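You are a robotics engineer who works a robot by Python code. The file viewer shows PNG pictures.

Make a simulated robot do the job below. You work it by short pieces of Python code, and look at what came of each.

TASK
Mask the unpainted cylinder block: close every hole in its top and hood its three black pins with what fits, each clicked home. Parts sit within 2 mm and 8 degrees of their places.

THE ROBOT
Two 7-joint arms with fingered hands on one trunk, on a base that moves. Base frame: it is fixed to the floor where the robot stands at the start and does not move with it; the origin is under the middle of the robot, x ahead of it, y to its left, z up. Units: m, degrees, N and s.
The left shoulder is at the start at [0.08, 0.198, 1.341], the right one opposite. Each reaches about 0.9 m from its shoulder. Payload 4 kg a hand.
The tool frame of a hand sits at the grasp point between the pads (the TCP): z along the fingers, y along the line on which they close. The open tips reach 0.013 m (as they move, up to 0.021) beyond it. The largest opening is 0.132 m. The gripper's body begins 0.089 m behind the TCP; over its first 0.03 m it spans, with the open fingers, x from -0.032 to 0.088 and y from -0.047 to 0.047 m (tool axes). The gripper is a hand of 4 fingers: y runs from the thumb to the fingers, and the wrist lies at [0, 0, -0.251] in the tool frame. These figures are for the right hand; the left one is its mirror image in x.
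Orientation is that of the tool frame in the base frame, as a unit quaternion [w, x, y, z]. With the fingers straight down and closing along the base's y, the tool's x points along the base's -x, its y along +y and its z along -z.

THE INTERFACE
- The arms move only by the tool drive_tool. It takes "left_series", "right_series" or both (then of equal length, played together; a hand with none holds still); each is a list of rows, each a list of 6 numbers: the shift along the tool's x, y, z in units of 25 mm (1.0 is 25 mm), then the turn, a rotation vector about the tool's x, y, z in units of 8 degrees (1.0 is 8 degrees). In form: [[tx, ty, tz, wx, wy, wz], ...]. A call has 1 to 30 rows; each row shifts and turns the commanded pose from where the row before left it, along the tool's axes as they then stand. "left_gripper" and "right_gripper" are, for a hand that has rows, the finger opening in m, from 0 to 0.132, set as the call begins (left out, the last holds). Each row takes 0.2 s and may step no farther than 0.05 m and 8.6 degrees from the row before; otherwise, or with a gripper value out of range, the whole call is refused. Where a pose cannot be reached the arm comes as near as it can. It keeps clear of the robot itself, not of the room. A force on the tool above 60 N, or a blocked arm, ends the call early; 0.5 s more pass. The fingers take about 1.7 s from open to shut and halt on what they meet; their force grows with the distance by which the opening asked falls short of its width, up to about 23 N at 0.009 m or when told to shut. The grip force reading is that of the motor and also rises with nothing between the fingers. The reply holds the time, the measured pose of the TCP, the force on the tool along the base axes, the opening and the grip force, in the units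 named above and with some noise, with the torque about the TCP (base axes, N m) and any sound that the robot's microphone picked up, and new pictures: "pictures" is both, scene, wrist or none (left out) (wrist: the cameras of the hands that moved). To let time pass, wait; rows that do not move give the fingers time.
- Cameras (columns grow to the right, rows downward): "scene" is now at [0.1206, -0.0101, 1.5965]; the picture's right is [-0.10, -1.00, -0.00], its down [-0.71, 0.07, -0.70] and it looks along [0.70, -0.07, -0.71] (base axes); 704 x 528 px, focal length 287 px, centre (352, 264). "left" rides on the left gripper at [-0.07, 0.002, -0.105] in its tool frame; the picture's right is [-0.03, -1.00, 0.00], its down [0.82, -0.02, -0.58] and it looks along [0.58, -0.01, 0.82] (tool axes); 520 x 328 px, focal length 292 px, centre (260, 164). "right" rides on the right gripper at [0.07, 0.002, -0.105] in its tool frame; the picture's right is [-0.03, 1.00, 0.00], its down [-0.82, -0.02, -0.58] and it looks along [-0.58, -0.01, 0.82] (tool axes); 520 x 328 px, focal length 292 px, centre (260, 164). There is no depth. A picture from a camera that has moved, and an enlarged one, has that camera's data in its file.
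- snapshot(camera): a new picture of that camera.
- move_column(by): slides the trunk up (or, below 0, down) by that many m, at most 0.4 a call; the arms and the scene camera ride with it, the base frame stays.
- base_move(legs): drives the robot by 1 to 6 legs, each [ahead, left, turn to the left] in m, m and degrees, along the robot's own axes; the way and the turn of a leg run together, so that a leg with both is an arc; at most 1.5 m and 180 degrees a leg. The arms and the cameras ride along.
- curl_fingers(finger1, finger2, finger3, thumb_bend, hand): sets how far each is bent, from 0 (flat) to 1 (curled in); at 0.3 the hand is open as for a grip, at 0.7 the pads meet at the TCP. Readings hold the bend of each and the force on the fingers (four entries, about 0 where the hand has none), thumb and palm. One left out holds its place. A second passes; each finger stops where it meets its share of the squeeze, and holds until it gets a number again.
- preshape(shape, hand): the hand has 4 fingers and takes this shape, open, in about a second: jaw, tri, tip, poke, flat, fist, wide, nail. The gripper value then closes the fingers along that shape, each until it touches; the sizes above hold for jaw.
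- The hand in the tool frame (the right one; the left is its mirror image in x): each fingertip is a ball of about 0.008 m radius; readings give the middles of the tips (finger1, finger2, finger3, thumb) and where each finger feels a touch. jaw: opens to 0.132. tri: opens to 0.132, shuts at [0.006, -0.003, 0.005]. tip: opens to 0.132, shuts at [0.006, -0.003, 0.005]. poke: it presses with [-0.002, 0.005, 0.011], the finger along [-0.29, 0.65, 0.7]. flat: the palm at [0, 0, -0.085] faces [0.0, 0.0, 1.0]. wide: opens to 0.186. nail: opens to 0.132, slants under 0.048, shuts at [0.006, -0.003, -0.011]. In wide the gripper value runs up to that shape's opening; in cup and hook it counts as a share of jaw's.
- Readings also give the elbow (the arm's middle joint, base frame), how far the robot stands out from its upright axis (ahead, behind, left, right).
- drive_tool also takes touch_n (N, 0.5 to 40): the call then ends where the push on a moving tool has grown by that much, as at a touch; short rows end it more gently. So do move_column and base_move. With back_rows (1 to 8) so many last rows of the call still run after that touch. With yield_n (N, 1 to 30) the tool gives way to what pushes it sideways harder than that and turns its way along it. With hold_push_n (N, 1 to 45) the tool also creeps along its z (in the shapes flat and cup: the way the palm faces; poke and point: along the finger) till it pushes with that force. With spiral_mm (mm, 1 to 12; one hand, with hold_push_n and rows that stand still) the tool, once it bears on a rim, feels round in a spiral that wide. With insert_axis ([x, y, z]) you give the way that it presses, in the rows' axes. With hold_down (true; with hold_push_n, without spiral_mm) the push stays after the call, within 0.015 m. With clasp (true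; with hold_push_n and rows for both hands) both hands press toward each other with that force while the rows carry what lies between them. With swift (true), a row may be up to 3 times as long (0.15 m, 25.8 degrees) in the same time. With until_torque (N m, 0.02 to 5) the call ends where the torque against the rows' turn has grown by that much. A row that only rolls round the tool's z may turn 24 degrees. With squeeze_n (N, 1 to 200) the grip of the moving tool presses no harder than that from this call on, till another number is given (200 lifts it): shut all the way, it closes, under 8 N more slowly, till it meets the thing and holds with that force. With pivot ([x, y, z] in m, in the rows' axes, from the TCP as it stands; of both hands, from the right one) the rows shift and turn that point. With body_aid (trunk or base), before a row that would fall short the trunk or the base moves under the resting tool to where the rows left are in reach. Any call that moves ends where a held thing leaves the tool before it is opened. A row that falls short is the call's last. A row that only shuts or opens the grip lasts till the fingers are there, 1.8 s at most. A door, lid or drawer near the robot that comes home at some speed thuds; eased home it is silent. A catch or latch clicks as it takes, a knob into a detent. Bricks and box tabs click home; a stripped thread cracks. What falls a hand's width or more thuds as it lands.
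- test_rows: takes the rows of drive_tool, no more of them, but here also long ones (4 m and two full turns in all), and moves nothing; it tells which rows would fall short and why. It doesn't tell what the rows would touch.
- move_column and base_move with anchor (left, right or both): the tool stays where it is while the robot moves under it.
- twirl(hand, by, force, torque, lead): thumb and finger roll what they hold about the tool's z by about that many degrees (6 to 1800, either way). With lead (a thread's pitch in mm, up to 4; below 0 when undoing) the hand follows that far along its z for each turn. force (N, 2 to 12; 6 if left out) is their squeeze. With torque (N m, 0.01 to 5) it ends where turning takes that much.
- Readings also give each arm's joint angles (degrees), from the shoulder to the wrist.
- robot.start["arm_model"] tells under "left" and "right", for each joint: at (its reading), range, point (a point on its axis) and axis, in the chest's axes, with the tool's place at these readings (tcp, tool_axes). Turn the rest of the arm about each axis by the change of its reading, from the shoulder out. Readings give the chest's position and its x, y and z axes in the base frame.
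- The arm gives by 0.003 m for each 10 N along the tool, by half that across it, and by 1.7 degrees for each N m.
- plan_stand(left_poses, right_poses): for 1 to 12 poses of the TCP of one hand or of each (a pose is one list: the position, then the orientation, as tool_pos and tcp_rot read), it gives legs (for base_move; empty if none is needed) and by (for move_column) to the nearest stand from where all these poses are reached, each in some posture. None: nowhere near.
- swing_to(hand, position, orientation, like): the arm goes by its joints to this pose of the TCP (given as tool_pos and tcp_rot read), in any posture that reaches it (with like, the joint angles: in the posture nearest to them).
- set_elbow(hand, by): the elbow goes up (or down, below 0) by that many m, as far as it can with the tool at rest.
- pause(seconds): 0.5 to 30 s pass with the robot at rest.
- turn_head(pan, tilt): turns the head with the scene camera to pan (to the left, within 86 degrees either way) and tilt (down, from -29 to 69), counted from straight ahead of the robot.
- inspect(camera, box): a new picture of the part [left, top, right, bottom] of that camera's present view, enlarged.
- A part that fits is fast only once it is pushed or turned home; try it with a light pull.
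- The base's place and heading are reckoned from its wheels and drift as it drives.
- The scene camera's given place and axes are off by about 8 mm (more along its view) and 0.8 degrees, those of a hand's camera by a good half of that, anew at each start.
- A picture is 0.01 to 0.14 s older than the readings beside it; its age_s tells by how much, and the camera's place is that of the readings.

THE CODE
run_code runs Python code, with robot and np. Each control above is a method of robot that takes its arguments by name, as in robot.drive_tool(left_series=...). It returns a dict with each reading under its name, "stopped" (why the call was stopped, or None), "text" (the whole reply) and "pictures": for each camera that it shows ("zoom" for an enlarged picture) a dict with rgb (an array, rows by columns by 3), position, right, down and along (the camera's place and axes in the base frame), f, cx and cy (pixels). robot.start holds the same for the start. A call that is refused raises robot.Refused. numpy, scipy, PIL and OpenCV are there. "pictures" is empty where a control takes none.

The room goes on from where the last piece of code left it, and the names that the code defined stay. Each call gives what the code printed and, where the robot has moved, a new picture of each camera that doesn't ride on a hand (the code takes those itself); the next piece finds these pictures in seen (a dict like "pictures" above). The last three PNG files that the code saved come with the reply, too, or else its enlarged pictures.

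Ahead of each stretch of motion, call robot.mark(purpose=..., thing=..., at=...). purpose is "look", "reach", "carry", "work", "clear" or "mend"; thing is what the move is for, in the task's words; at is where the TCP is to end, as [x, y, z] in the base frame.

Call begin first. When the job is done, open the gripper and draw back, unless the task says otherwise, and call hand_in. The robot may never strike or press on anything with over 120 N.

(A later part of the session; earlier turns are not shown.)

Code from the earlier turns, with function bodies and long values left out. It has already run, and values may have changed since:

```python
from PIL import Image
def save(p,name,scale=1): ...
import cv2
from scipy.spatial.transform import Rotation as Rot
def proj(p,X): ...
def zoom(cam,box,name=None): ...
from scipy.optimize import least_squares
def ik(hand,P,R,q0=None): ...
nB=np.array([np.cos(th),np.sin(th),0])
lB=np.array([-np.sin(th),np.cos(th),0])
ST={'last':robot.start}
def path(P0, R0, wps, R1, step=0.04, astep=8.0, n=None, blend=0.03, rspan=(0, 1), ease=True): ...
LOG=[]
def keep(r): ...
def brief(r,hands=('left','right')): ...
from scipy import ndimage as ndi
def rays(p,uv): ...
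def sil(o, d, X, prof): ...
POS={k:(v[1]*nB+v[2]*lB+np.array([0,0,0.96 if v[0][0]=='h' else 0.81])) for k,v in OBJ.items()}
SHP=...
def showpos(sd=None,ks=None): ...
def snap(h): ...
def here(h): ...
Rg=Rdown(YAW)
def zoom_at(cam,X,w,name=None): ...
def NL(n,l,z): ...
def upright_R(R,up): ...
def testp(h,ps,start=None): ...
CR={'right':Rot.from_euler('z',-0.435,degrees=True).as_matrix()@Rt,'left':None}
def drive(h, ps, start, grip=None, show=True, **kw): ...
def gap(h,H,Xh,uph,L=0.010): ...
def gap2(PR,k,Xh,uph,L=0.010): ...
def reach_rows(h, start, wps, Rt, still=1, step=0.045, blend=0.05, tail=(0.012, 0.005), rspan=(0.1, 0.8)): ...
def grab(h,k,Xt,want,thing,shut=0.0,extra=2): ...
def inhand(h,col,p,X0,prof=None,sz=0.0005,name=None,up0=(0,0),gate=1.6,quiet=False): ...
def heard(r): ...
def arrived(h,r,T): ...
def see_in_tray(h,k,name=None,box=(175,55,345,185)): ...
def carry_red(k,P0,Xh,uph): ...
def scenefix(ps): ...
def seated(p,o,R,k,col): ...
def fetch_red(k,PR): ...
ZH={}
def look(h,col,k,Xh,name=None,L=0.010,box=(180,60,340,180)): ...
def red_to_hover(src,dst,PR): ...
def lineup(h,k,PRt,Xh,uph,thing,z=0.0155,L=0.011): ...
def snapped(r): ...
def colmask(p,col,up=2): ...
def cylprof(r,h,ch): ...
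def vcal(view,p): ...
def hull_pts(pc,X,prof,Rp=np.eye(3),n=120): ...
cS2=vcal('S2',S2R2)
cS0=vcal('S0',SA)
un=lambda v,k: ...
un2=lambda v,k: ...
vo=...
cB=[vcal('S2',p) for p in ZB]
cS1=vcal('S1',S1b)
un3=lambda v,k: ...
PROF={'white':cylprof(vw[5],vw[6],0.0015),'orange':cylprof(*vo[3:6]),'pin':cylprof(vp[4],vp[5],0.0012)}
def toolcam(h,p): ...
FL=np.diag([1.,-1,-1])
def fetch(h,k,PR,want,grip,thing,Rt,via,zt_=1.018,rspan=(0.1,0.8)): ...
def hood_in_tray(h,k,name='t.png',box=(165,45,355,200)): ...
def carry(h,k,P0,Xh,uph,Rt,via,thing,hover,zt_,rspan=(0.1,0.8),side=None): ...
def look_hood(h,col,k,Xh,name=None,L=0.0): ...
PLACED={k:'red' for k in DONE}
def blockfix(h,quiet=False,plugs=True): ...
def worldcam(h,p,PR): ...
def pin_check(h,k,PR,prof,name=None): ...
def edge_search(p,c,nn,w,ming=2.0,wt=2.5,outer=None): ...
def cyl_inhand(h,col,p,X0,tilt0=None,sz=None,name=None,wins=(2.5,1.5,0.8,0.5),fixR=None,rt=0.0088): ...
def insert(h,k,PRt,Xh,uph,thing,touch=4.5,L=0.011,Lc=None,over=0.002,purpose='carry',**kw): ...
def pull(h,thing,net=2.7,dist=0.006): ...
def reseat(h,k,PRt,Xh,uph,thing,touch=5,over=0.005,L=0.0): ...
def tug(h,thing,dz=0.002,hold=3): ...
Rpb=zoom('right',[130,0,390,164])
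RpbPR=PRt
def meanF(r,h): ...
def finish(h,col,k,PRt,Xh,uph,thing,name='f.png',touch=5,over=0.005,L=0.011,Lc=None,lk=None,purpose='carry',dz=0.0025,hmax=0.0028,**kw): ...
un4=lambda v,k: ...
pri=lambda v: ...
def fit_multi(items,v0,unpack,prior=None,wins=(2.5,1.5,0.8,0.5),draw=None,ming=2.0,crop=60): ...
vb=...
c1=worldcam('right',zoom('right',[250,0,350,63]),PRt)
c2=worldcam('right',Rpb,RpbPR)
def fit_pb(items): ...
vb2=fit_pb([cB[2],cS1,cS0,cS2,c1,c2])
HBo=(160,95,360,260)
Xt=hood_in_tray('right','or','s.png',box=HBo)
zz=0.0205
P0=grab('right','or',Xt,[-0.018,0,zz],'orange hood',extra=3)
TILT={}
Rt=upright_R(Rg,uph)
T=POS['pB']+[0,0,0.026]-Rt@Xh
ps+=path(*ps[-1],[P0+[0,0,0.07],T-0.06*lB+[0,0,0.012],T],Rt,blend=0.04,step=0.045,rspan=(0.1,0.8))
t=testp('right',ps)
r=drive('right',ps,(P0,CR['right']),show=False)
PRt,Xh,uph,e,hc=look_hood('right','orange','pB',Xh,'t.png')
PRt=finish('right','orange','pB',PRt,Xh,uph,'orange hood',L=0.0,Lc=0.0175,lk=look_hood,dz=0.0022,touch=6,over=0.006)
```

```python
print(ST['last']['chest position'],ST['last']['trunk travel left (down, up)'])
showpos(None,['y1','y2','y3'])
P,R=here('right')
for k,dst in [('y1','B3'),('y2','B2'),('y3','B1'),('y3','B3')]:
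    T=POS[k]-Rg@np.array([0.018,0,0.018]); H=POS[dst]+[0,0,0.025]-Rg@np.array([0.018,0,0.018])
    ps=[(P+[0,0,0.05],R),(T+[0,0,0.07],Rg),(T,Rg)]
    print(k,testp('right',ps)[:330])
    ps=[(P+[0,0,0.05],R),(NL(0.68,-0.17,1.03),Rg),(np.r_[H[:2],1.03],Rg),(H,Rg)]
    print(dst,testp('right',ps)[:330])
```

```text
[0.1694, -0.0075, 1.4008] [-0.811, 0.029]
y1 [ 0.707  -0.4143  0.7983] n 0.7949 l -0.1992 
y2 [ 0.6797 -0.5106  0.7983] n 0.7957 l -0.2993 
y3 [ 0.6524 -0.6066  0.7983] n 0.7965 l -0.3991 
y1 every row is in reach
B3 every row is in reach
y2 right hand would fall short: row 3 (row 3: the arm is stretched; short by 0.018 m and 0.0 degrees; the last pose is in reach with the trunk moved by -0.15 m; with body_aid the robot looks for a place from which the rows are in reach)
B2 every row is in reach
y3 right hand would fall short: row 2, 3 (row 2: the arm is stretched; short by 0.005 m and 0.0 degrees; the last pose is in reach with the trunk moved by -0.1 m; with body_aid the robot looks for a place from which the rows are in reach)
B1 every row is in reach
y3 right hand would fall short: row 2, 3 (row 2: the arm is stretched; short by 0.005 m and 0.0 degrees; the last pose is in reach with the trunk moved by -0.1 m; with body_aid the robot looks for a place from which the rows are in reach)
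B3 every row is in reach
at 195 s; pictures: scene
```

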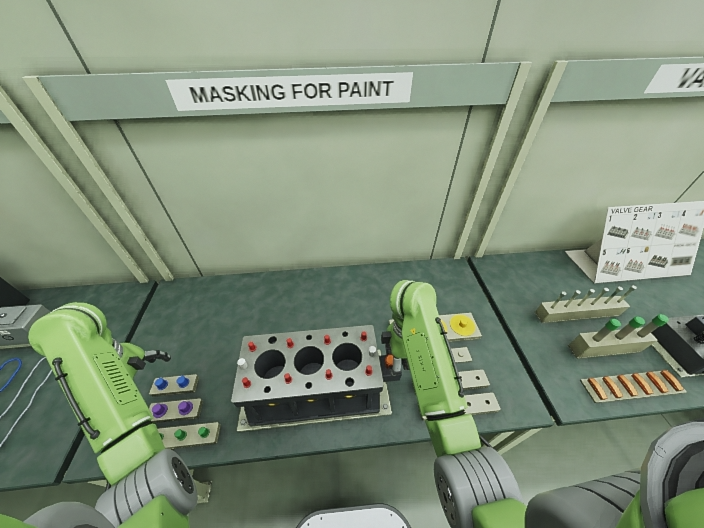

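```python
Rch=Rot.from_euler('z',-16.65,degrees=True).as_matrix()
def reach_err(h,P,R,cz,q0=None):
    q,e=ik(h,Rch.T@(np.array(P)-[0.170,-0.008,cz]),Rch.T@R,q0 if q0 is not None else [10,0,60,50,120,145,-60]); return e
def lean(R,dirv,deg):
    a=np.cross(dirv,[0,0,1.]); a/=np.linalg.norm(a); return Rot.from_rotvec(a*np.radians(deg)).as_matrix()@R
tests={'y3':POS['y3']-Rg@np.array([0.018,0,0.018]),'y2':POS['y2']-Rg@np.array([0.018,0,0.018]),'y1':POS['y1']-Rg@np.array([0.018,0,0.018]),
 'w-0.15':NL(0.70,-0.15,1.025),'w-0.05':NL(0.68,-0.05,1.025),'B1u':NL(0.637,0.032,1.022),'B1':NL(0.637,0.032,0.99),'B2u':NL(0.637,0.132,1.022),'B3u':NL(0.637,0.232,1.022),'now':P+[0,0,0.04]}
for cz in [1.30,1.31,1.32,1.33,1.34,1.36]:
    print(cz,{k:round(float(reach_err('right',X,Rg,cz)),1) for k,X in tests.items()})
print(reach_err('right',tests['y3'],Rg,1.40),reach_err('right',tests['y2'],Rg,1.40),reach_err('right',tests['y1'],Rg,1.40))
```

```text
1.3 {'y3': 0.0, 'y2': 0.0, 'y1': 0.0, 'w-0.15': 0.0, 'w-0.05': 0.0, 'B1u': 3.2, 'B1': 0.0, 'B2u': 0.0, 'B3u': 0.0, 'now': 11.5}
1.31 {'y3': 0.0, 'y2': 0.0, 'y1': 0.0, 'w-0.15': 0.0, 'w-0.05': 0.0, 'B1u': 0.0, 'B1': 0.0, 'B2u': 0.0, 'B3u': 0.0, 'now': 4.0}
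1.32 {'y3': 1.7, 'y2': 0.0, 'y1': 0.0, 'w-0.15': 0.0, 'w-0.05': 0.0, 'B1u': 0.0, 'B1': 0.0, 'B2u': 0.0, 'B3u': 0.0, 'now': 0.0}
1.33 {'y3': 4.9, 'y2': 0.0, 'y1': 0.0, 'w-0.15': 0.0, 'w-0.05': 0.0, 'B1u': 0.0, 'B1': 0.0, 'B2u': 0.0, 'B3u': 0.0, 'now': 0.0}
1.34 {'y3': 8.1, 'y2': 0.0, 'y1': 0.0, 'w-0.15': 0.0, 'w-0.05': 0.0, 'B1u': 0.0, 'B1': 0.0, 'B2u': 0.0, 'B3u': 0.0, 'now': 0.0}
1.36 {'y3': 15.1, 'y2': 0.0, 'y1': 0.0, 'w-0.15': 0.0, 'w-0.05': 0.0, 'B1u': 0.0, 'B1': 0.0, 'B2u': 0.0, 'B3u': 0.0, 'now': 0.0}
30.32625035007054 8.743050199957386 0.0020442900969860024
at 195 s; pictures: none, as the robot has not moved
```

```python
def fetch(h,k,PR,want,grip,thing,Rt,via,zt_=1.018,rspan=(0.1,0.8),up=0.075):
    P0=PR[0]; CR[h]=PR[1]; T=POS[k]-Rt@np.array(want)
    wps=[np.r_[P0[:2],zt_+0.004]]+via+[T+[0,0,up],T]
    ps=reach_rows(h,(P0,CR[h]),wps,Rt,blend=0.05,step=0.047,rspan=rspan)
    t=testp(h,ps[1:]); print(len(ps),t); assert 'every row' in t
    robot.mark(purpose='reach',thing=thing,at=T.tolist())
    r=drive(h,ps,(P0,CR[h]),grip=grip,show=False); arrived(h,r,T); return r
fetch('right','y1',PRt,[0.018,0,0.0195],0.043,'yellow lid',Rg,[NL(0.71,-0.185,0.985)],zt_=0.996)
Y1=snap('right'); save(Y1,'R.png',2); Y1z=zoom('right',[175,55,345,185],'t.png')
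```

```text
12 every row is in reach
   t 199.0 None [] miss [ 1.7 -1.6  2.5] F [-0.2, -0.6, -0.6] ff [0.1, 0.1, 0.0, 0.0, 0.0, 0.0] g 0.1 []
at 199 s; pictures: scene, R.png, t.png
```

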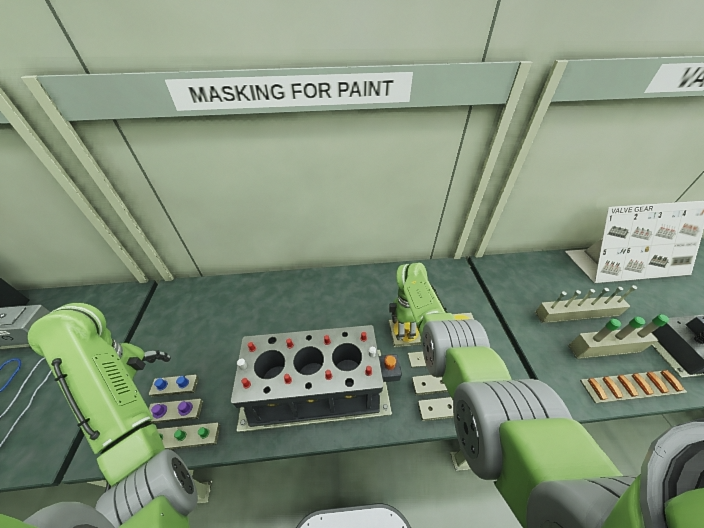

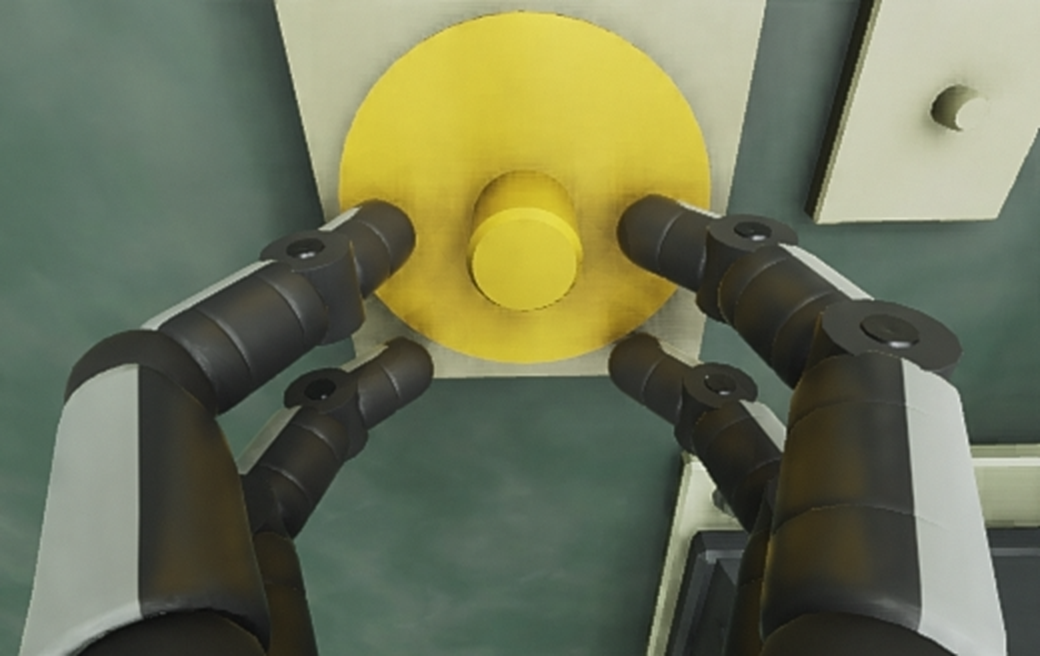

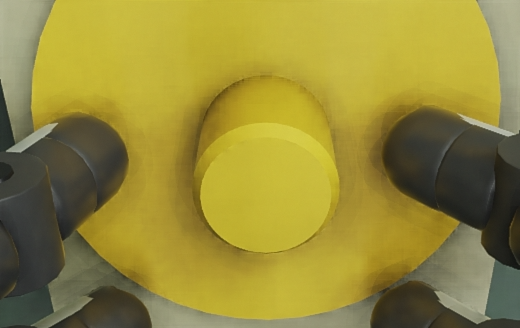

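```python
LID={'r':SHP['yellow'][0],'t':0.002,'rk':0.0104,'h':0.025}
def ring_pts(pc,X,Rp,z,r,n=120):
    a=np.linspace(0,2*np.pi,n,endpoint=False); c=proj(pc,np.c_[r*np.cos(a),r*np.sin(a),np.full(n,z)]@Rp.T+X)
    tt=np.roll(c,-1,0)-np.roll(c,1,0); nn=np.c_[-tt[:,1],tt[:,0]]; nn/=np.linalg.norm(nn,axis=1)[:,None]
    if ((c-c.mean(0))*nn).sum()<0: nn=-nn
    return c,nn
def samp(p,q):
    im=np.asarray(p['rgb']).astype(float); return np.stack([ndi.map_coordinates(im[...,k],[q[:,1]-0.5,q[:,0]-0.5],order=1,mode='nearest') for k in range(3)],-1)
def yel(c): return (c[:,0]-c[:,2])/(c.sum(1)+12)
def lid_inhand(h,X0,tilt0=(0,0),fixR=None,name=None,cal=False,sz=0.002):
    pa=zoom(h,[110,0,410,189]); pb=zoom(h,[200,80,320,180]); A=toolcam(h,pa); B=toolcam(h,pb); o=A['position']
    v=np.array([*X0,*tilt0,LID['rk'],LID['h']],float)
    RP=lambda v:(fixR if fixR is not None else Rot.from_rotvec([v[3],v[4],0]).as_matrix()@FL)
    dprof=np.array([[0,LID['r']],[LID['t'],LID['r']],[LID['t'],LID['r']]])
    res=lambda v,d,prof:sil(RP(v).T@(o-v[:3]),d@RP(v),np.zeros(3),prof)*1000
    for it,w in enumerate([4,2.5,1.2,0.7,0.5]):
        c,nn=hull_pts(A,v[:3],dprof,RP(v),n=240); q,ok=edge_search(pa,c,nn,max(1.5,w*A['f']/140),ming=2)
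        ci,co=samp(pa,q-nn*2.5),samp(pa,q+nn*2.5); ok&=(yel(ci)>0.2)&(yel(co)<0.17); qa=q[ok]; da=rays(A,qa)
        c,nn=ring_pts(B,v[:3],RP(v),v[6],v[5]); q,ok=edge_search(pb,c,nn,max(1.5,min(w,1.0)*B['f']/115),ming=1.2,wt=1.5)
        ci,co=samp(pb,q-nn*3),samp(pb,q+nn*3); ok&=(ci.mean(1)>co.mean(1)+3)&(nn[:,1]>-0.3)&(it>=1); qb=q[ok]; db=rays(B,qb)
        def f(v): return np.r_[res(v,da,dprof),res(v,db,np.array([[v[6],v[5]]]))*1.5 if len(db) else [],(v[2]-X0[2])/sz*0.3,v[3:5]*(10 if fixR is not None else (6 if it==0 else 0.5)),(v[5]-LID['rk'])*(100 if cal else 1e5),(v[6]-LID['h'])*(100 if cal else 1e5)]
        v=least_squares(f,v,x_scale=[0.001]*3+[0.03]*2+[0.001]*2,loss='cauchy',f_scale=max(0.15,w/4)).x
    ea=res(v,da,dprof); eb=res(v,db,np.array([[v[6],v[5]]]))
    if cal: LID['rk'],LID['h']=v[5],v[6]
    if name:
        t=[]
        for p,q,e in [(pa,qa,ea),(pb,qb,eb)]:
            im=np.asarray(p['rgb']).astype(np.uint8).copy()
            for a,b in zip(q,e): cv2.circle(im,(int(a[0]),int(a[1])),1,(0,90,255) if abs(b)<0.25 else (255,0,255),-1)
            t.append(im)
        Image.fromarray(np.concatenate(t,1)).save(name)
    print('   lid in hand',(v[:3]*1000).round(2),'tilt',np.degrees(v[3:5]).round(2),'knob',(v[5:]*1000).round(2),'n',len(ea),len(eb),'med',np.median(np.abs(ea)).round(3),np.median(np.abs(eb)).round(3) if len(eb) else None)
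    return v[:3],RP(v)[:,2]
P,R=here('right'); X0=R.T@(POS['y1']-P); print(X0*1000)
Xt,_=lid_inhand('right',X0,fixR=R.T,cal=True,name='t.png')
lid_inhand('right',Xt,name='f.png')
```

```text
[16.91214004  2.04062209 22.0011386 ]
   lid in hand [16.45  2.37 20.81] tilt [-0. -0.] knob [10.48 25.01] n 204 72 med 0.035 0.028
   lid in hand [16.45  2.38 20.81] tilt [-0.19 -0.12] knob [10.48 25.01] n 205 72 med 0.031 0.021
at 199 s; pictures: t.png, f.png
```

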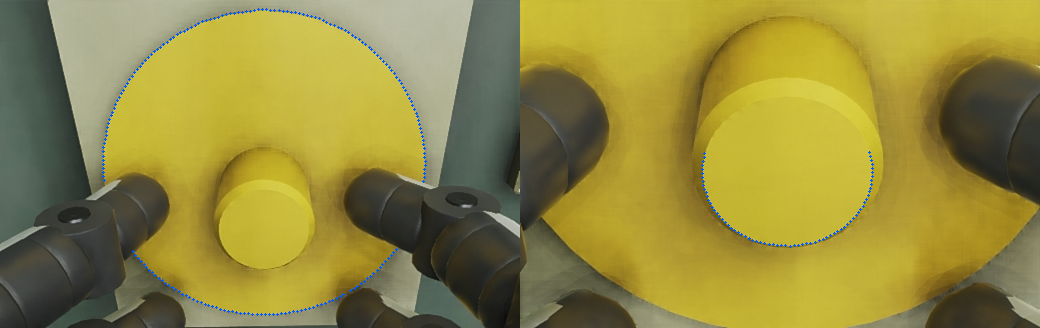

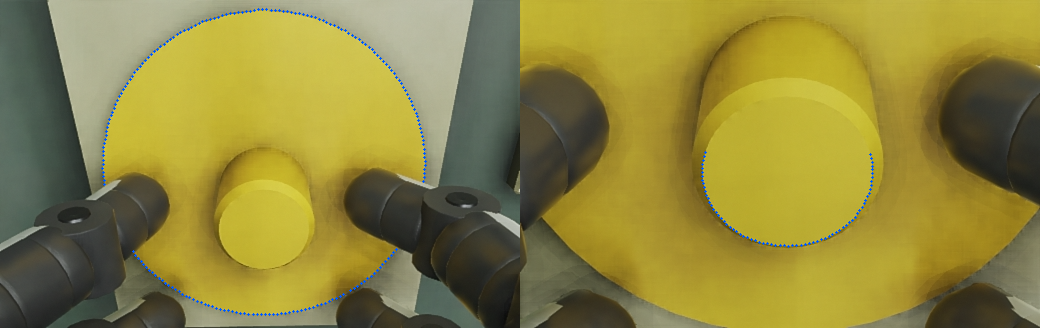

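```python
def look_lid(h,col,k,Xh,name=None,L=0.011):
    Xh,uph=lid_inhand(h,Xh,tilt0=TILT.get(h,(0,0)),name=name); TILT[h]=(np.arcsin(uph[1]),-np.arcsin(uph[0]))
    PRt=blockfix(h); e,hc=gap2(PRt,k,Xh,uph,L); return PRt,Xh,uph,e,hc
def carry_lid(src,dst,P0,Xh,uph,ztop=1.03):
    h='right'; Rt=upright_R(Rg,uph); T=POS[dst]+[0,0,0.022]-Rt@Xh; CR[h]=here(h)[1]
    l0=P0@lB
    wps=[P0+[0,0,0.09],NL(0.745,max(l0+0.03,-0.19),ztop),np.r_[T[:2],ztop]]
    ps=[(P0+[0,0,0.004],CR[h]),(P0+[0,0,0.014],CR[h]),(P0+[0,0,0.03],CR[h])]
    ps+=path(*ps[-1],wps[:-1]+[np.r_[T[:2],ztop-0.003]],Rt,blend=0.05,step=0.047,rspan=(0.1,0.8))
    ps+=[(T+[0,0,0.014],Rt),(T+[0,0,0.004],Rt),(T,Rt)]
    t=testp(h,ps); print(len(ps),t); assert 'every row' in t
    robot.mark(purpose='carry',thing='yellow lid',at=T.tolist())
    r=drive(h,ps,(P0,CR[h]),show=False); arrived(h,r,T); return r
P0=grab('right','y1',Xt,[0.0179,0,0.019],'yellow lid',extra=3); TILT={}
Xh,uph=lid_inhand('right',[0.018,0,0.019],name='f.png')
assert abs(Xh[0]-0.018)<0.003 and uph[2]<-0.995
carry_lid('y1','B3',P0,Xh,uph)
PRt,Xh,uph,e,hc=look_lid('right','yellow','B3',Xh,'t.png'); save(snap('right'),'R.png',2)
```

```text
grip t 201.5 None ff [0.1, 0.0, 0.1, 0.0, 0.3, 0.0] F [-0.6, -1.3, -0.5] tips [[0.0181, 0.017, 0.0048], [-0.0176, 0.0059, 0.0065], [-0.018, -0.0087, 0.0055], [0.0189, -0.0216, 0.0051]] []
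   lid in hand [18.32 -2.11 19.12] tilt [-0.11 -0.03] knob [10.48 25.01] n 165 72 med 0.032 0.017
20 every row is in reach
   t 206.4 None [] miss [-3.5  1.8  1.6] F [0.1, -0.1, -1.0] ff [12.9, 0.0, 0.0, 0.0, 13.0, 0.0] g 15.9 []
   lid in hand [18.84 -1.71 18.87] tilt [-1.17  0.35] knob [10.48 25.01] n 151 72 med 0.039 0.011
   fix mm [ 0.13 -0.57  0.76] sd [0.34 0.42 0.19] deg [-0.16 -0.02  0.02] {'mF3': 0.1, 'mB3': 0.11, 'sF4': 0.13}
   stem end - hole mm [-3.99  0.55 13.39] collar height 24.39 lean deg [1.06 0.  ]
at 206 s; pictures: scene, f.png, t.png, R.png
```

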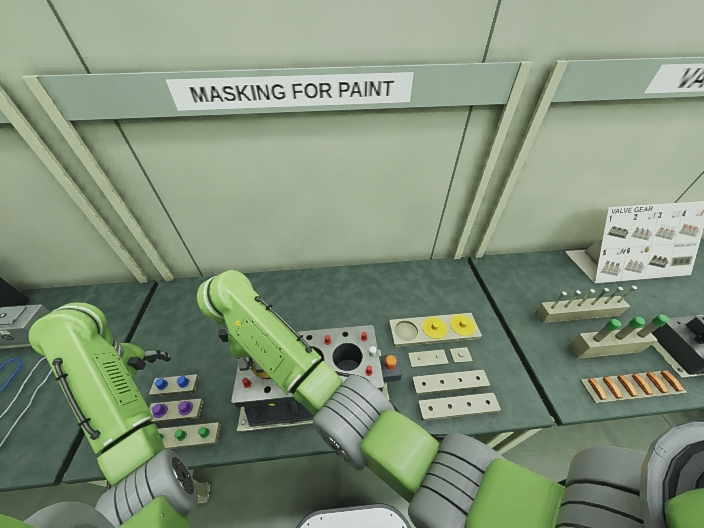

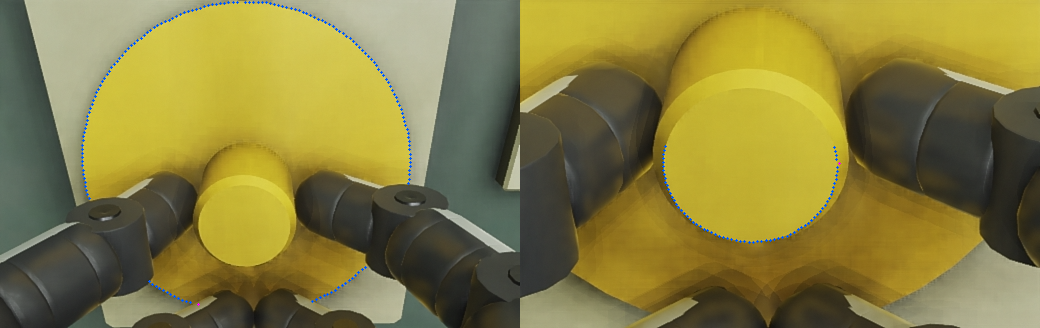

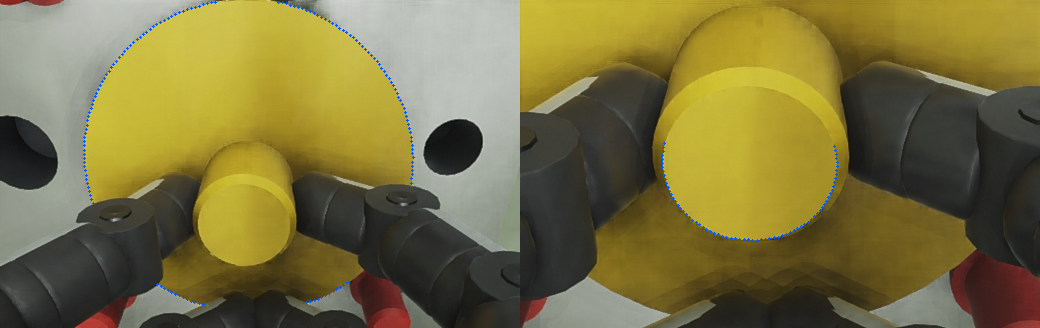

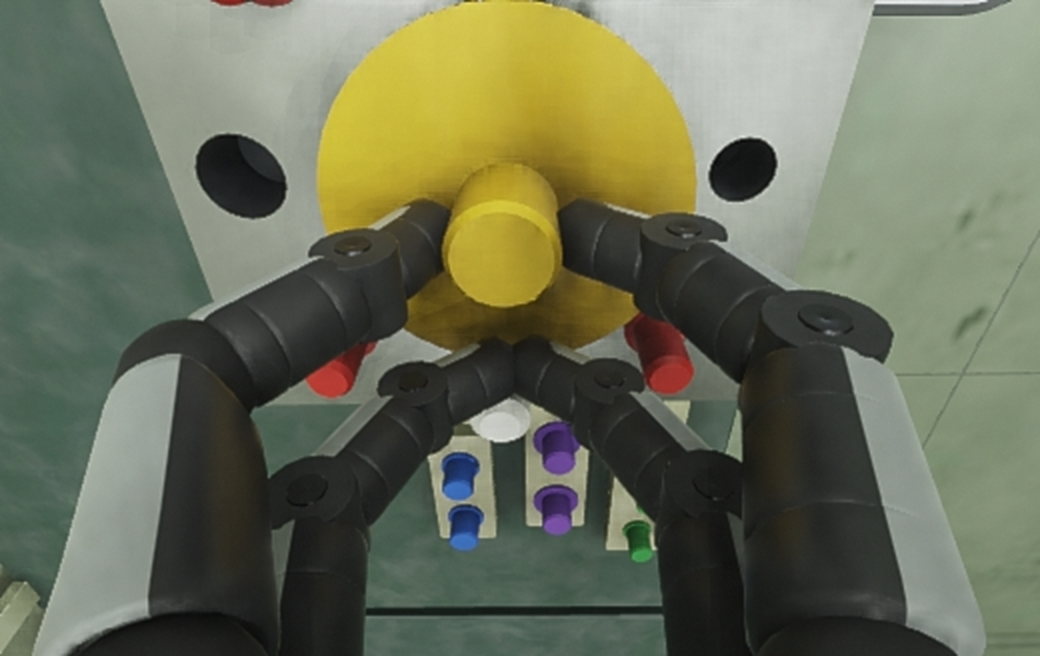

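```python
def shrink(d):
    n=np.linalg.norm(d[:2]); s=max(0.55,(n-0.0011)/n) if n>1e-6 else 1
    return np.array([d[0]*(1-s),d[1]*(1-s),0])
def lineup(h,k,PRt,Xh,uph,thing,z=0.0155,L=0.011):
    P,R=PRt; Rc=CR[h]; Rn=upright_R(R,uph); dR=Rn@R.T
    if np.degrees(np.linalg.norm(Rot.from_matrix(dR).as_rotvec()))<1.0: Rn=R; dR=np.eye(3)
    T=POS[k]+[0,0,z-L]-Rn@(Xh-uph*L); P=P+shrink(T-P)
    robot.mark(purpose='carry',thing=thing,at=T.tolist())
    return drive(h,[(P+(T-P)*[0.8,0.8,0.6],dR@Rc),(T,dR@Rc)],(P,Rc),show=False)
def insert(h,k,PRt,Xh,uph,thing,touch=4.5,L=0.011,Lc=None,over=0.002,purpose='carry',**kw):
    Lc=L if Lc is None else Lc
    P,R=PRt; Rc=CR[h]; Rn=upright_R(R,uph); dR=Rn@R.T
    if np.degrees(np.linalg.norm(Rot.from_matrix(dR).as_rotvec()))<1.5: Rn=R; dR=np.eye(3)
    hc=(P+R@Xh-POS[k])[2]; end=Xh-uph*L
    def at(z): return POS[k]+[0,0,z-L]-Rn@end
    z1=max(hc-0.002,Lc+0.002) if hc>Lc+0.002 else hc+0.001
    zs=[z1]+list(np.linspace(z1-0.0015,0.0045,max(2,int(np.ceil((z1-0.006)/0.0036))+1)))+list(np.arange(0.0025,-over-1e-4,-0.0015))+[-over]
    ps=[(at(z),dR@Rc) for z in zs]
    robot.mark(purpose=purpose,thing=thing,at=at(0).tolist())
    r=drive(h,ps,(P+0.6*shrink(at(0)-P),Rc),touch_n=touch,show=False,**kw)
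    print('   insert t',r['time_s'],len(ps),'rows;',(r['stopped'] or 'None')[:18],heard(r),'F',r[h+'_ft_force'],'ff',r[h+'_finger forces'])
    return r
def grab(h,k,Xt,want,thing,shut=0.0,extra=2):
    P,R=here(h); Rc=CR[h]; dt=Xt-np.array(want); d=R@dt; dc=d-shrink(d)
    Ptrue=POS[k]-R@Xt
    robot.mark(purpose='reach',thing=thing,at=(Ptrue+d).tolist())
    if np.linalg.norm(dt[:2])>0.0025:
        drive(h,[(P+dc,Rc)],(P,Rc),show=False); ps=[(P,Rc)]*extra
    elif np.linalg.norm(dt)>0.0008: ps=[(P+dc,Rc)]*(2+extra)
    else: ps=[(P,Rc)]*extra; d=0*d
    r=drive(h,ps,(P,Rc),grip=shut,show=False)
    print('   grip t',r['time_s'],r['stopped'],'ff',r[h+'_finger forces'],'F',r[h+'_ft_force'],heard(r))
    return Ptrue+d
PRt=finish('right','yellow','B3',PRt,Xh,uph,'yellow lid',L=0.011,Lc=0.012,lk=look_lid,dz=0.0025,touch=9,over=0.009)
```

```text
stem end - hole mm [-3.99  0.55 13.39] collar height 24.39 lean deg [1.06 0.  ]
   lid in hand [18.86 -1.71 18.85] tilt [-1.16  0.38] knob [10.48 25.01] n 155 72 med 0.038 0.013
   fix mm [-0.13  0.25  0.24] sd [0.31 0.32 0.17] deg [-0.22  0.03 -0.01] {'mF3': 0.11, 'mB3': 0.1, 'sF4': 0.15, 'sB4': 0.15}
   stem end - hole mm [-0.48  0.04  5.05] collar height 16.05 lean deg [ 0.13 -0.05]
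   insert t 210.3 14 rows; stopped in row 13  ['heard: snap'] F [-0.5, 0.1, 1.6] ff [14.9, 0.1, 0.0, 0.1, 15.2, 0.0]
   lid in hand [19.14 -1.42 18.22] tilt [-1.11  0.64] knob [10.48 25.01] n 151 72 med 0.034 0.012
   fix mm [-0.07 -0.27  1.15] sd [0.31 0.24 0.14] deg [-0.11  0.07 -0.07] {'mF3': 0.11, 'mB3': 0.1, 'sF4': 0.14, 'sB4': 0.14}
   stem end - hole mm [-0.02 -0.12 -9.88] collar height 1.12 lean deg [0.15 0.3 ]
   tug t 211.1 None [] F [2.2, -1.4, -2.6] ['right_mean force: [2.24, 0.01, -1.96]']
   lid in hand [19.13 -1.71 18.52] tilt [-1.13  0.73] knob [10.48 25.01] n 153 72 med 0.032 0.013
   fix mm [-0.04 -0.35  1.15] sd [0.31 0.23 0.14] deg [-0.09  0.06 -0.05] {'mF3': 0.12, 'mB3': 0.09, 'sF4': 0.13, 'sB4': 0.13}
   stem end - hole mm [-0.01 -0.13 -9.89] collar height 1.11 lean deg [0.17 0.29]
at 211 s; pictures: scene, f.png
```

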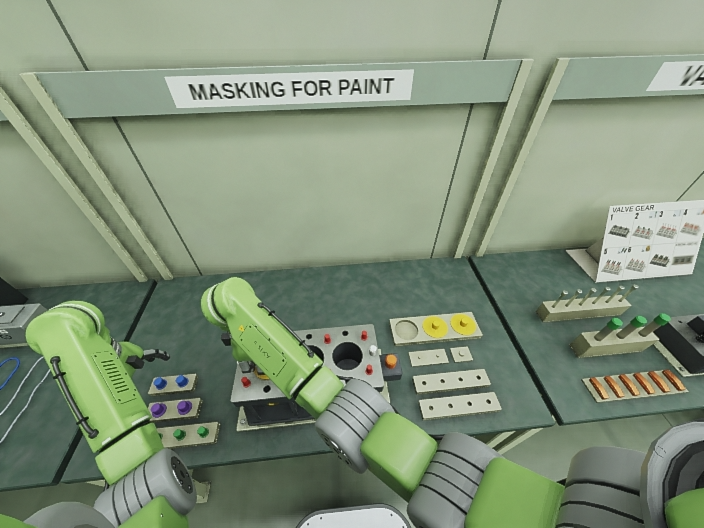

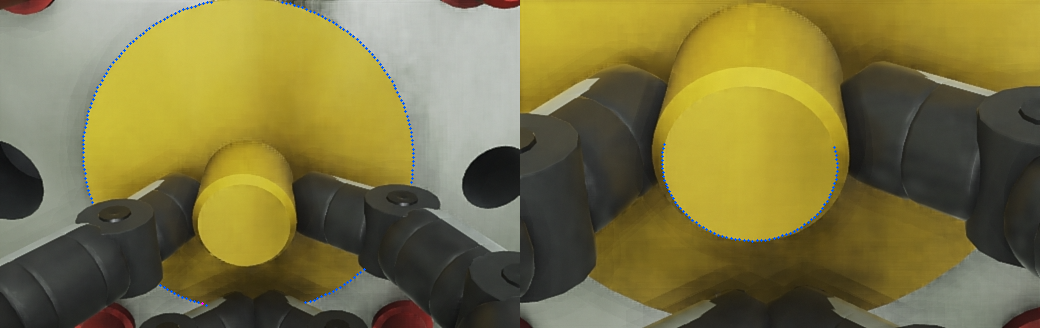

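```python
P0=PRt[0]; CR['right']=PRt[1]; T=POS['y3']-Rg@np.array([0.018,0,0.0195]); cz=ST['last']['chest position'][2]; print(cz)
drop=cz-1.29; Tu=T+[0,0,0.035+drop]
ps=[(P0,CR['right'])]+path(P0,CR['right'],[np.r_[P0[:2],1.024],NL(0.68,-0.12,1.02),Tu],Rg,blend=0.05,step=0.047,rspan=(0.1,0.8))
t=testp('right',ps[1:]); print(len(ps),t); assert 'every row' in t
robot.mark(purpose='reach',thing='yellow lid',at=T.tolist())
r=drive('right',ps,(P0,CR['right']),grip=0.043,show=False); arrived('right',r,Tu)
r=keep(robot.move_column(by=-float(drop))); brief(r); print(r['chest position'])
P,R=here('right'); print(testp('right',[(T,Rg)]))
```

```text
1.396
17 every row is in reach
   t 216.6 None ['heard: pop'] miss [ 1.  -1.7 -0. ] F [0.3, 0.2, 0.6] ff [0.1, 0.0, 0.0, 0.0, 0.1, 0.0] g 0.0 []
t 218.6 stopped: None
  left [0.6993 0.3019 0.8836] yaw 73.4 z [ 0.002  0.001 -1.   ] F [0.2, 0.5, 0.3] T [-0.02, 0.01, 0.0] w 0.1321 g 0.0
     tips [[-0.0178, 0.0744, 0.0053], [0.0187, 0.0734, 0.0054], [0.0174, -0.074, 0.0047], [-0.0179, -0.0741, 0.0051]] ff [0.0, 0.1, 0.0, 0.0, 0.1, 0.0]
  right [ 0.6566 -0.5896  0.8545] yaw 74.4 z [ 0.004  0.001 -1.   ] F [0.2, -0.4, 0.1] T [-0.02, 0.01, -0.01] w 0.0432 g 0.0
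     tips [[0.0184, 0.0292, 0.0046], [-0.0182, 0.0302, 0.005], [-0.0177, -0.0294, 0.0044], [0.0175, -0.0294, 0.0051]] ff [0.0, 0.0, 0.1, 0.0, 0.0, 0.0]
[0.1712, -0.0106, 1.2929]
every row is in reach
at 219 s; pictures: scene
```

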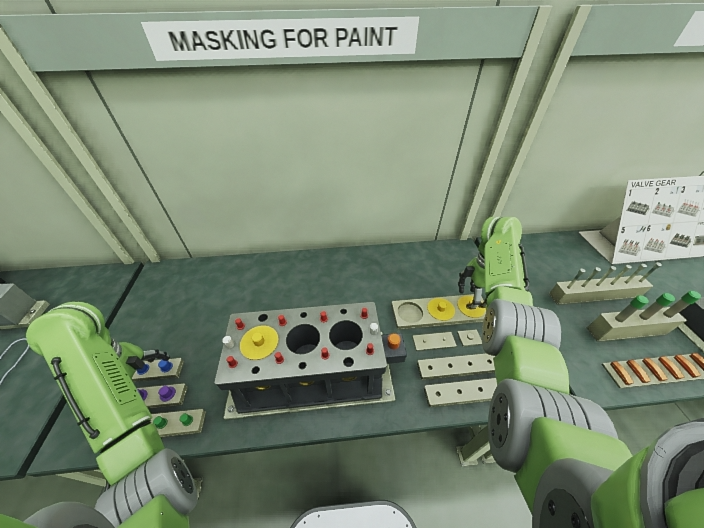

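```python
print(LOG[-2]['text'])
pa=zoom_at('scene',POS['B3'],95,'a.png'); pb=zoom_at('scene',POS['B1']-0.03*lB,95,'b.png'); pm=zoom_at('scene',POS['B2'],95)
o,R=scenefix([pa,pb,pm])
for k in ['sB4','sF4','sB3','sF3']: seated(pa,o,R,k,'red')
for k in ['sB2','sF2','sB1','sF1']: seated(pb,o,R,k,'red')
def withpose(p,o,R):
    pc=dict(p); pc['position']=o; pc['right'],pc['down'],pc['along']=R[:,0],R[:,1],R[:,2]; return pc
def seated_cyl(p,o,R,k,prof,tilt=True):
    pc=withpose(p,o,R); v=np.zeros(3); ppm=pc['f']/((POS[k]-o)@pc['along'])/1000
    RP=lambda v:Rot.from_rotvec([v[1],v[2],0]).as_matrix()
    res=lambda v,d:sil(RP(v).T@(o-POS[k]-[0,0,v[0]]),d@RP(v),np.zeros(3),prof)*1000
    for w in [2.5,1.5,0.8,0.6]:
        c,nn=hull_pts(pc,POS[k]+[0,0,v[0]],prof,RP(v),n=160); q,ok=edge_search(p,c,nn,max(1.5,w*ppm)); d=rays(pc,q[ok])
        v=least_squares(lambda v:np.r_[res(v,d),v[1:]*2],v,x_scale=[0.001,0.02,0.02],loss='cauchy',f_scale=max(0.2,w/4)).x
    print('  ',k,'height mm %.2f'%(v[0]*1000),'tilt',np.degrees(v[1:]).round(1),'med',np.median(np.abs(res(v,d))).round(2),len(d)); return v
DPROF=np.array([[0,LID['r']],[LID['t'],LID['r']],[LID['t'],LID['r']]])
seated_cyl(pa,o,R,'pL',PROF['white']); seated_cyl(pb,o,R,'pR',PROF['white']); seated_cyl(pb,o,R,'pB',PROF['orange']); seated_cyl(pa,o,R,'B3',DPROF)
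```

```text
time_s: 216.6
left_tool_pos: [0.6999, 0.3021, 0.9905]
left_tcp_rot: [0.001, -0.598, 0.802, 0.001]
left_ft_force: [0.0, 0.3, 0.5]
left_ft_torque: [0.01, 0.02, -0.01]
left_gripper_width: 0.1321
left_grip_force: 0.0
left_shape: jaw
left_bend: [0.3, 0.3, 0.3, 0.3]
left_finger forces: [0.1, 0.1, 0.0, 0.1, 0.1, 0.0]
left_fingertips: [[-0.0178, 0.0744, 0.0053], [0.0187, 0.0734, 0.0054], [0.0174, -0.074, 0.0047], [-0.0179, -0.0741, 0.0051]]
left_joint angles: [36.9, -3.2, 47.2, 73.1, 110.1, 159.4, -106.8]
left_elbow: [0.4258, 0.205, 1.1364]
right_tool_pos: [0.6577, -0.5902, 0.9607]
right_tcp_rot: [0.002, -0.605, 0.797, -0.001]
right_ft_force: [0.3, 0.2, 0.6]
right_ft_torque: [-0.01, -0.01, 0.03]
right_gripper_width: 0.0432
right_grip_force: 0.0
right_shape: tri
right_bend: [0.57, 0.57, 0.57, 0.57]
right_finger forces: [0.1, 0.0, 0.0, 0.0, 0.1, 0.0]
right_fingertips: [[0.0184, 0.0292, 0.0046], [-0.0182, 0.0302, 0.005], [-0.0177, -0.0294, 0.0044], [0.0175, -0.0294, 0.0051]]
right_joint angles: [21.7, 46.3, 18.9, 25.3, 144.8, 109.9, -58.2]
right_elbow: [0.414, -0.3988, 1.2452]
right joints allow a turn about the tool's z of: [230.0, -120.0]
trunk travel left (down, up): [-0.805, 0.035]
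robot x, y, heading: [0.1666, -0.0061, -16.9]
stands out: [0.704, 0.275, 0.545, 0.512]
chest position: [0.1714, -0.0101, 1.399]
chest axes: [[0.9581, -0.2865, -0.0029], [0.2865, 0.9581, 0.0001], [0.0027, -0.001, 1.0]]
head pan, tilt: [-5.7, 45.3]
heard: pop
scene fix [0.2 0.2 0.5] [-0.01  0.08  0.01] ['B1', 'B2', 'mB1', 'mB2', 'mB3', 'mF1', 'mF2', 'mF3']
   sB4 red height mm 0.11 tilt [-0.1 -0.5] med 0.07
   sF4 red height mm 1.37 tilt [-0.1 -0.1] med 0.07
   sB3 red height mm 0.10 tilt [ 0.3 -0.6] med 0.07
   sF3 red height mm 0.15 tilt [ 0.2 -0.1] med 0.06
   sB2 red height mm 0.09 tilt [-0.2 -0.3] med 0.06
   sF2 red height mm -0.12 tilt [-0.  0.] med 0.05
   sB1 red height mm 0.22 tilt [-0.2 -0.4] med 0.07
   sF1 red height mm 0.05 tilt [0. 0.] med 0.04
   pL height mm 0.89 tilt [ 0.3 -1.2] med 0.02 149
   pR height mm 0.49 tilt [0. 0.] med 0.04 157
   pB height mm 0.06 tilt [1.1 1.2] med 0.04 158
   B3 height mm 1.81 tilt [-0.1  1.1] med 0.06 155
at 219 s; pictures: a.png, b.png
```

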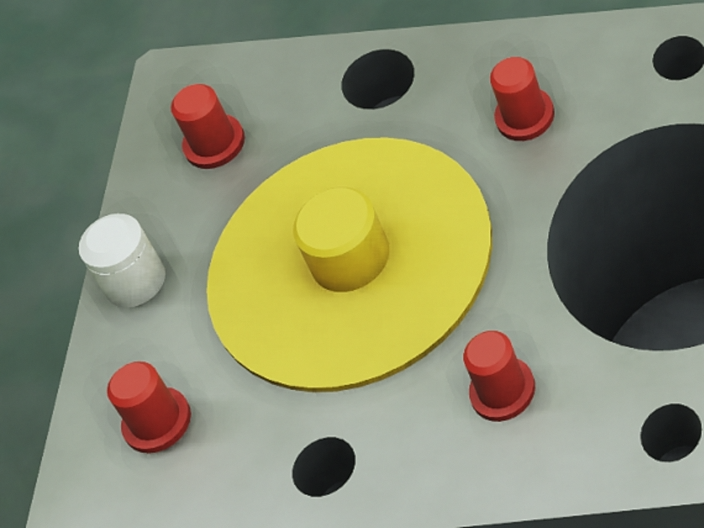

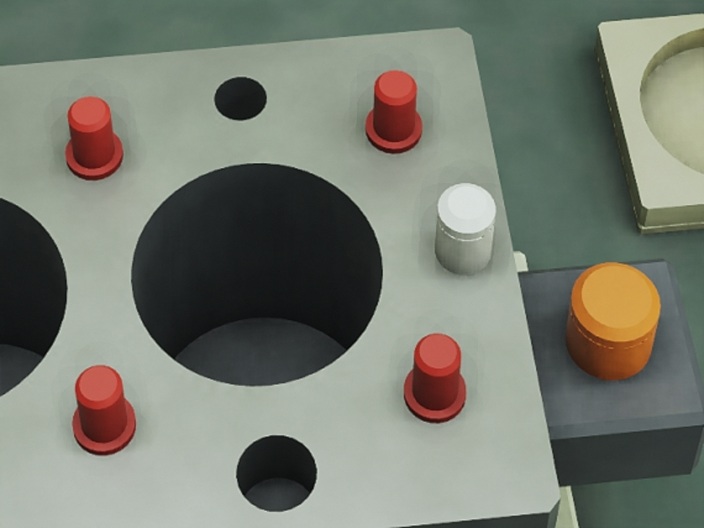

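```python
PLACED.pop('sF4')
P,R=here('right'); X0=R.T@(POS['y3']+[0,0,0.001]-P)
Xt,_=lid_inhand('right',X0,fixR=R.T,name='t.png')
Ptrue=POS['y3']-R@Xt; T=POS['y3']-Rg@np.array([0.0179,0,0.019]); CR['right']=R
d=T-Ptrue; Ps=Ptrue+shrink(d)
ps=[(Ps+(T-Ps)*np.array([f1,f1,f2]),Rg) for f1,f2 in [(0.7,0.25),(1,0.6),(1,0.87),(1,1)]]
robot.mark(purpose='reach',thing='yellow lid',at=T.tolist())
r=drive('right',ps,(Ps,R),grip=0.036,show=False); arrived('right',r,T)
P,R=here('right'); Xt,_=lid_inhand('right',[0.0179,0,0.019],fixR=R.T,name='t.png')
P0=grab('right','y3',Xt,[0.0179,0,float(np.clip(Xt[2],0.018,0.020))],'yellow lid',extra=3); TILT={}
Xh,uph=lid_inhand('right',[0.018,0,0.019],name='f.png')
Rt=upright_R(Rg,uph)
for zt_ in [1.03]:
    print(testp('right',[(P0+[0,0,0.09],Rg),(NL(0.745,-0.19,zt_),Rg),(NL(0.69,-0.03,zt_),Rg),(NL(0.636,0.132,zt_),Rg)]))
```

```text
lid in hand [16.48  0.17 55.32] tilt [ 0. -0.] knob [10.48 25.01] n 182 72 med 0.033 0.045
   t 220.4 None [] miss [ 0.7  1.8 -0.8] F [-0.3, -0.1, -0.5] ff [0.1, 0.0, 0.0, 0.0, 0.0, 0.1] g 0.1 []
   lid in hand [18.61 -0.3  18.47] tilt [-0.  0.] knob [10.48 25.01] n 182 72 med 0.037 0.013
   grip t 222.1 None ff [2.6, 0.0, 0.1, 0.1, 2.7, 0.1] F [0.4, -0.2, 0.2] []
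   lid in hand [18.45  0.05 18.85] tilt [-0.18  0.41] knob [10.48 25.01] n 161 68 med 0.039 0.029
every row is in reach
at 222 s; pictures: scene, t.png, f.png
```

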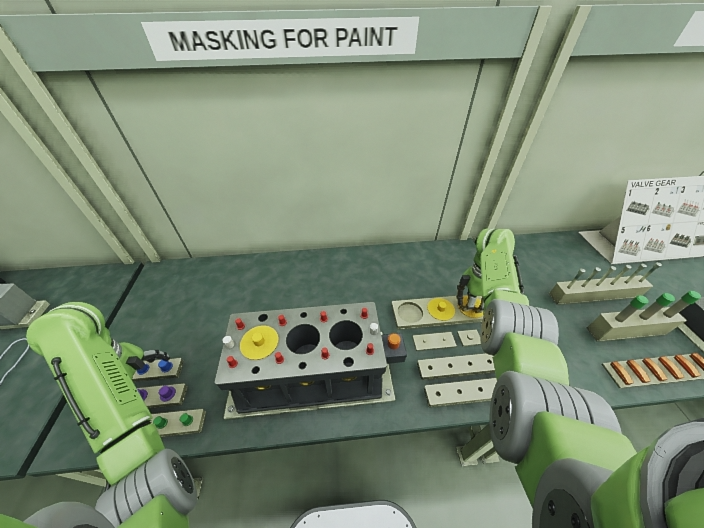

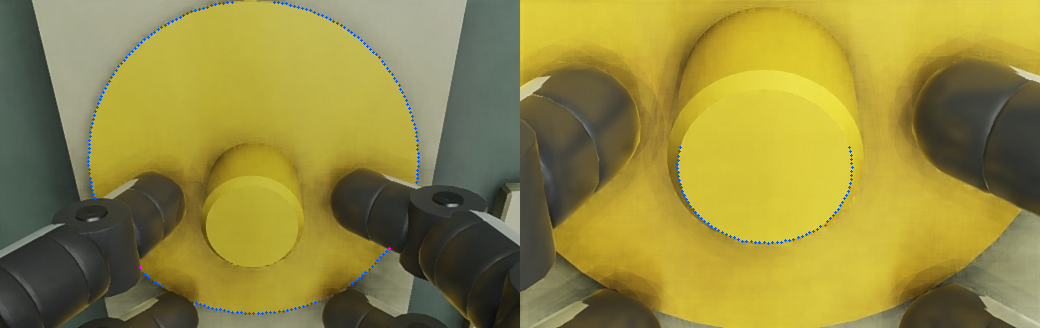

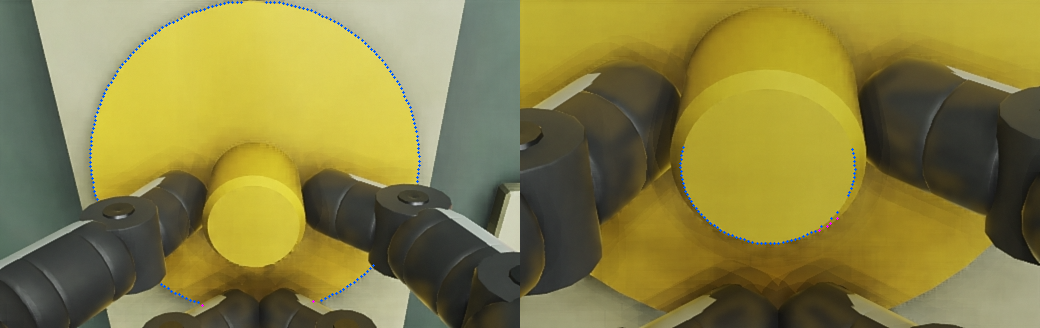

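```python
def carry_lid(src,dst,P0,Xh,uph,ztop=1.028,via=()):
    h='right'; Rt=upright_R(Rg,uph); T=POS[dst]+[0,0,0.022]-Rt@Xh; CR[h]=here(h)[1]
    wps=[P0+[0,0,0.07]-0.005*nB,NL(0.745,-0.19,ztop)]+list(via)+[np.r_[T[:2],ztop-0.003]]
    ps=[(P0+[0,0,0.004],CR[h]),(P0+[0,0,0.014],CR[h]),(P0+[0,0,0.03],CR[h])]
    ps+=path(*ps[-1],wps,Rt,blend=0.05,step=0.047,rspan=(0.1,0.8))
    ps+=[(T+[0,0,0.013],Rt),(T+[0,0,0.004],Rt),(T,Rt)]
    cz=ST['last']['chest position'][2]; print([round(float(reach_err(h,P,R,cz))) for P,R in ps])
    t=testp(h,ps); print(len(ps),t); assert 'every row' in t
    robot.mark(purpose='carry',thing='yellow lid',at=T.tolist())
    r=drive(h,ps,(P0,CR[h]),show=False); arrived(h,r,T); return r
carry_lid('y3','B2',P0,Xh,uph,via=[NL(0.70,0.02,1.028)])
PRt,Xh,uph,e,hc=look_lid('right','yellow','B2',Xh,'t.png')
assert np.linalg.norm(e[:2])<0.007 and hc>0.016
PRt=finish('right','yellow','B2',PRt,Xh,uph,'yellow lid',L=0.011,Lc=0.012,lk=look_lid,dz=0.0025,touch=9,over=0.009)
print(ST['last']['chest position'])
```

```text
[0, 0, 0, 0, 0, 0, 0, 0, 0, 0, 0, 0, 0, 0, 0, 0, 0, 0, 0, 0, 0]
21 every row is in reach
   t 227.4 None [] miss [ 1.6 -0.1 -1.1] F [-0.9, -0.5, -0.8] ff [14.4, 0.0, 0.0, 0.1, 14.6, 0.0] g 16.1 []
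   lid in hand [19.   -0.04 18.19] tilt [-0.03  0.41] knob [10.48 25.01] n 153 72 med 0.035 0.011
   fix mm [-0.04 -1.13 -0.73] sd [0.16 0.11 0.1 ] deg [ 0.13 -0.09 -0.04] {'mF2': 0.11, 'mB2': 0.13, 'mF3': 0.08, 'mB3': 0.09, 'sF3': 0.18, 'sB3': 0.18}
   stem end - hole mm [ 1.64 -1.59 10.1 ] collar height 21.1 lean deg [0.16 0.07]
   stem end - hole mm [ 1.64 -1.59 10.1 ] collar height 21.1 lean deg [0.16 0.07]
   lid in hand [19.   -0.04 18.2 ] tilt [-0.03  0.41] knob [10.48 25.01] n 153 72 med 0.03 0.009
   fix mm [-0.39 -0.98 -0.79] sd [0.17 0.12 0.1 ] deg [ 0.23 -0.12 -0.02] {'mF2': 0.12, 'mB2': 0.13, 'mF3': 0.08, 'mB3': 0.09, 'sF3': 0.19, 'sB3': 0.19}
   stem end - hole mm [ 0.46 -0.94  5.26] collar height 16.26 lean deg [0.14 0.06]
   insert t 231.1 14 rows; stopped in row 12  ['heard: snap'] F [-2.6, 0.1, 0.8] ff [16.2, 0.0, 0.1, 0.1, 14.2, 0.0]
   lid in hand [19.11  0.07 17.96] tilt [0.16 0.24] knob [10.48 25.01] n 152 72 med 0.034 0.013
   fix mm [-0.04  1.1   0.43] sd [0.32 0.25 0.15] deg [-0.12 -0.    0.01] {'mF2': 0.13, 'mB2': 0.13, 'sF3': 0.13, 'sB3': 0.16}
   stem end - hole mm [ 0.01 -0.06 -9.88] collar height 1.12 lean deg [0.05 0.22]
   tug t 232.0 None [] F [-2.3, 0.2, -2.5] ['right_mean force: [-2.49, 0.13, -2.51]']
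   lid in hand [19.14  0.12 18.36] tilt [0.21 0.4 ] knob [10.48 25.01] n 153 71 med 0.034 0.013
   fix mm [-0.36 -0.31 -0.36] sd [0.32 0.23 0.14] deg [-0.06  0.01 -0.05] {'mF2': 0.11, 'mB2': 0.13, 'sF3': 0.13, 'sB3': 0.15}
   stem end - hole mm [ 0.02 -0.04 -9.89] collar height 1.11 lean deg [0.02 0.31]
[0.1708, -0.0081, 1.2948]
at 232 s; pictures: scene, t.png, f.png
```

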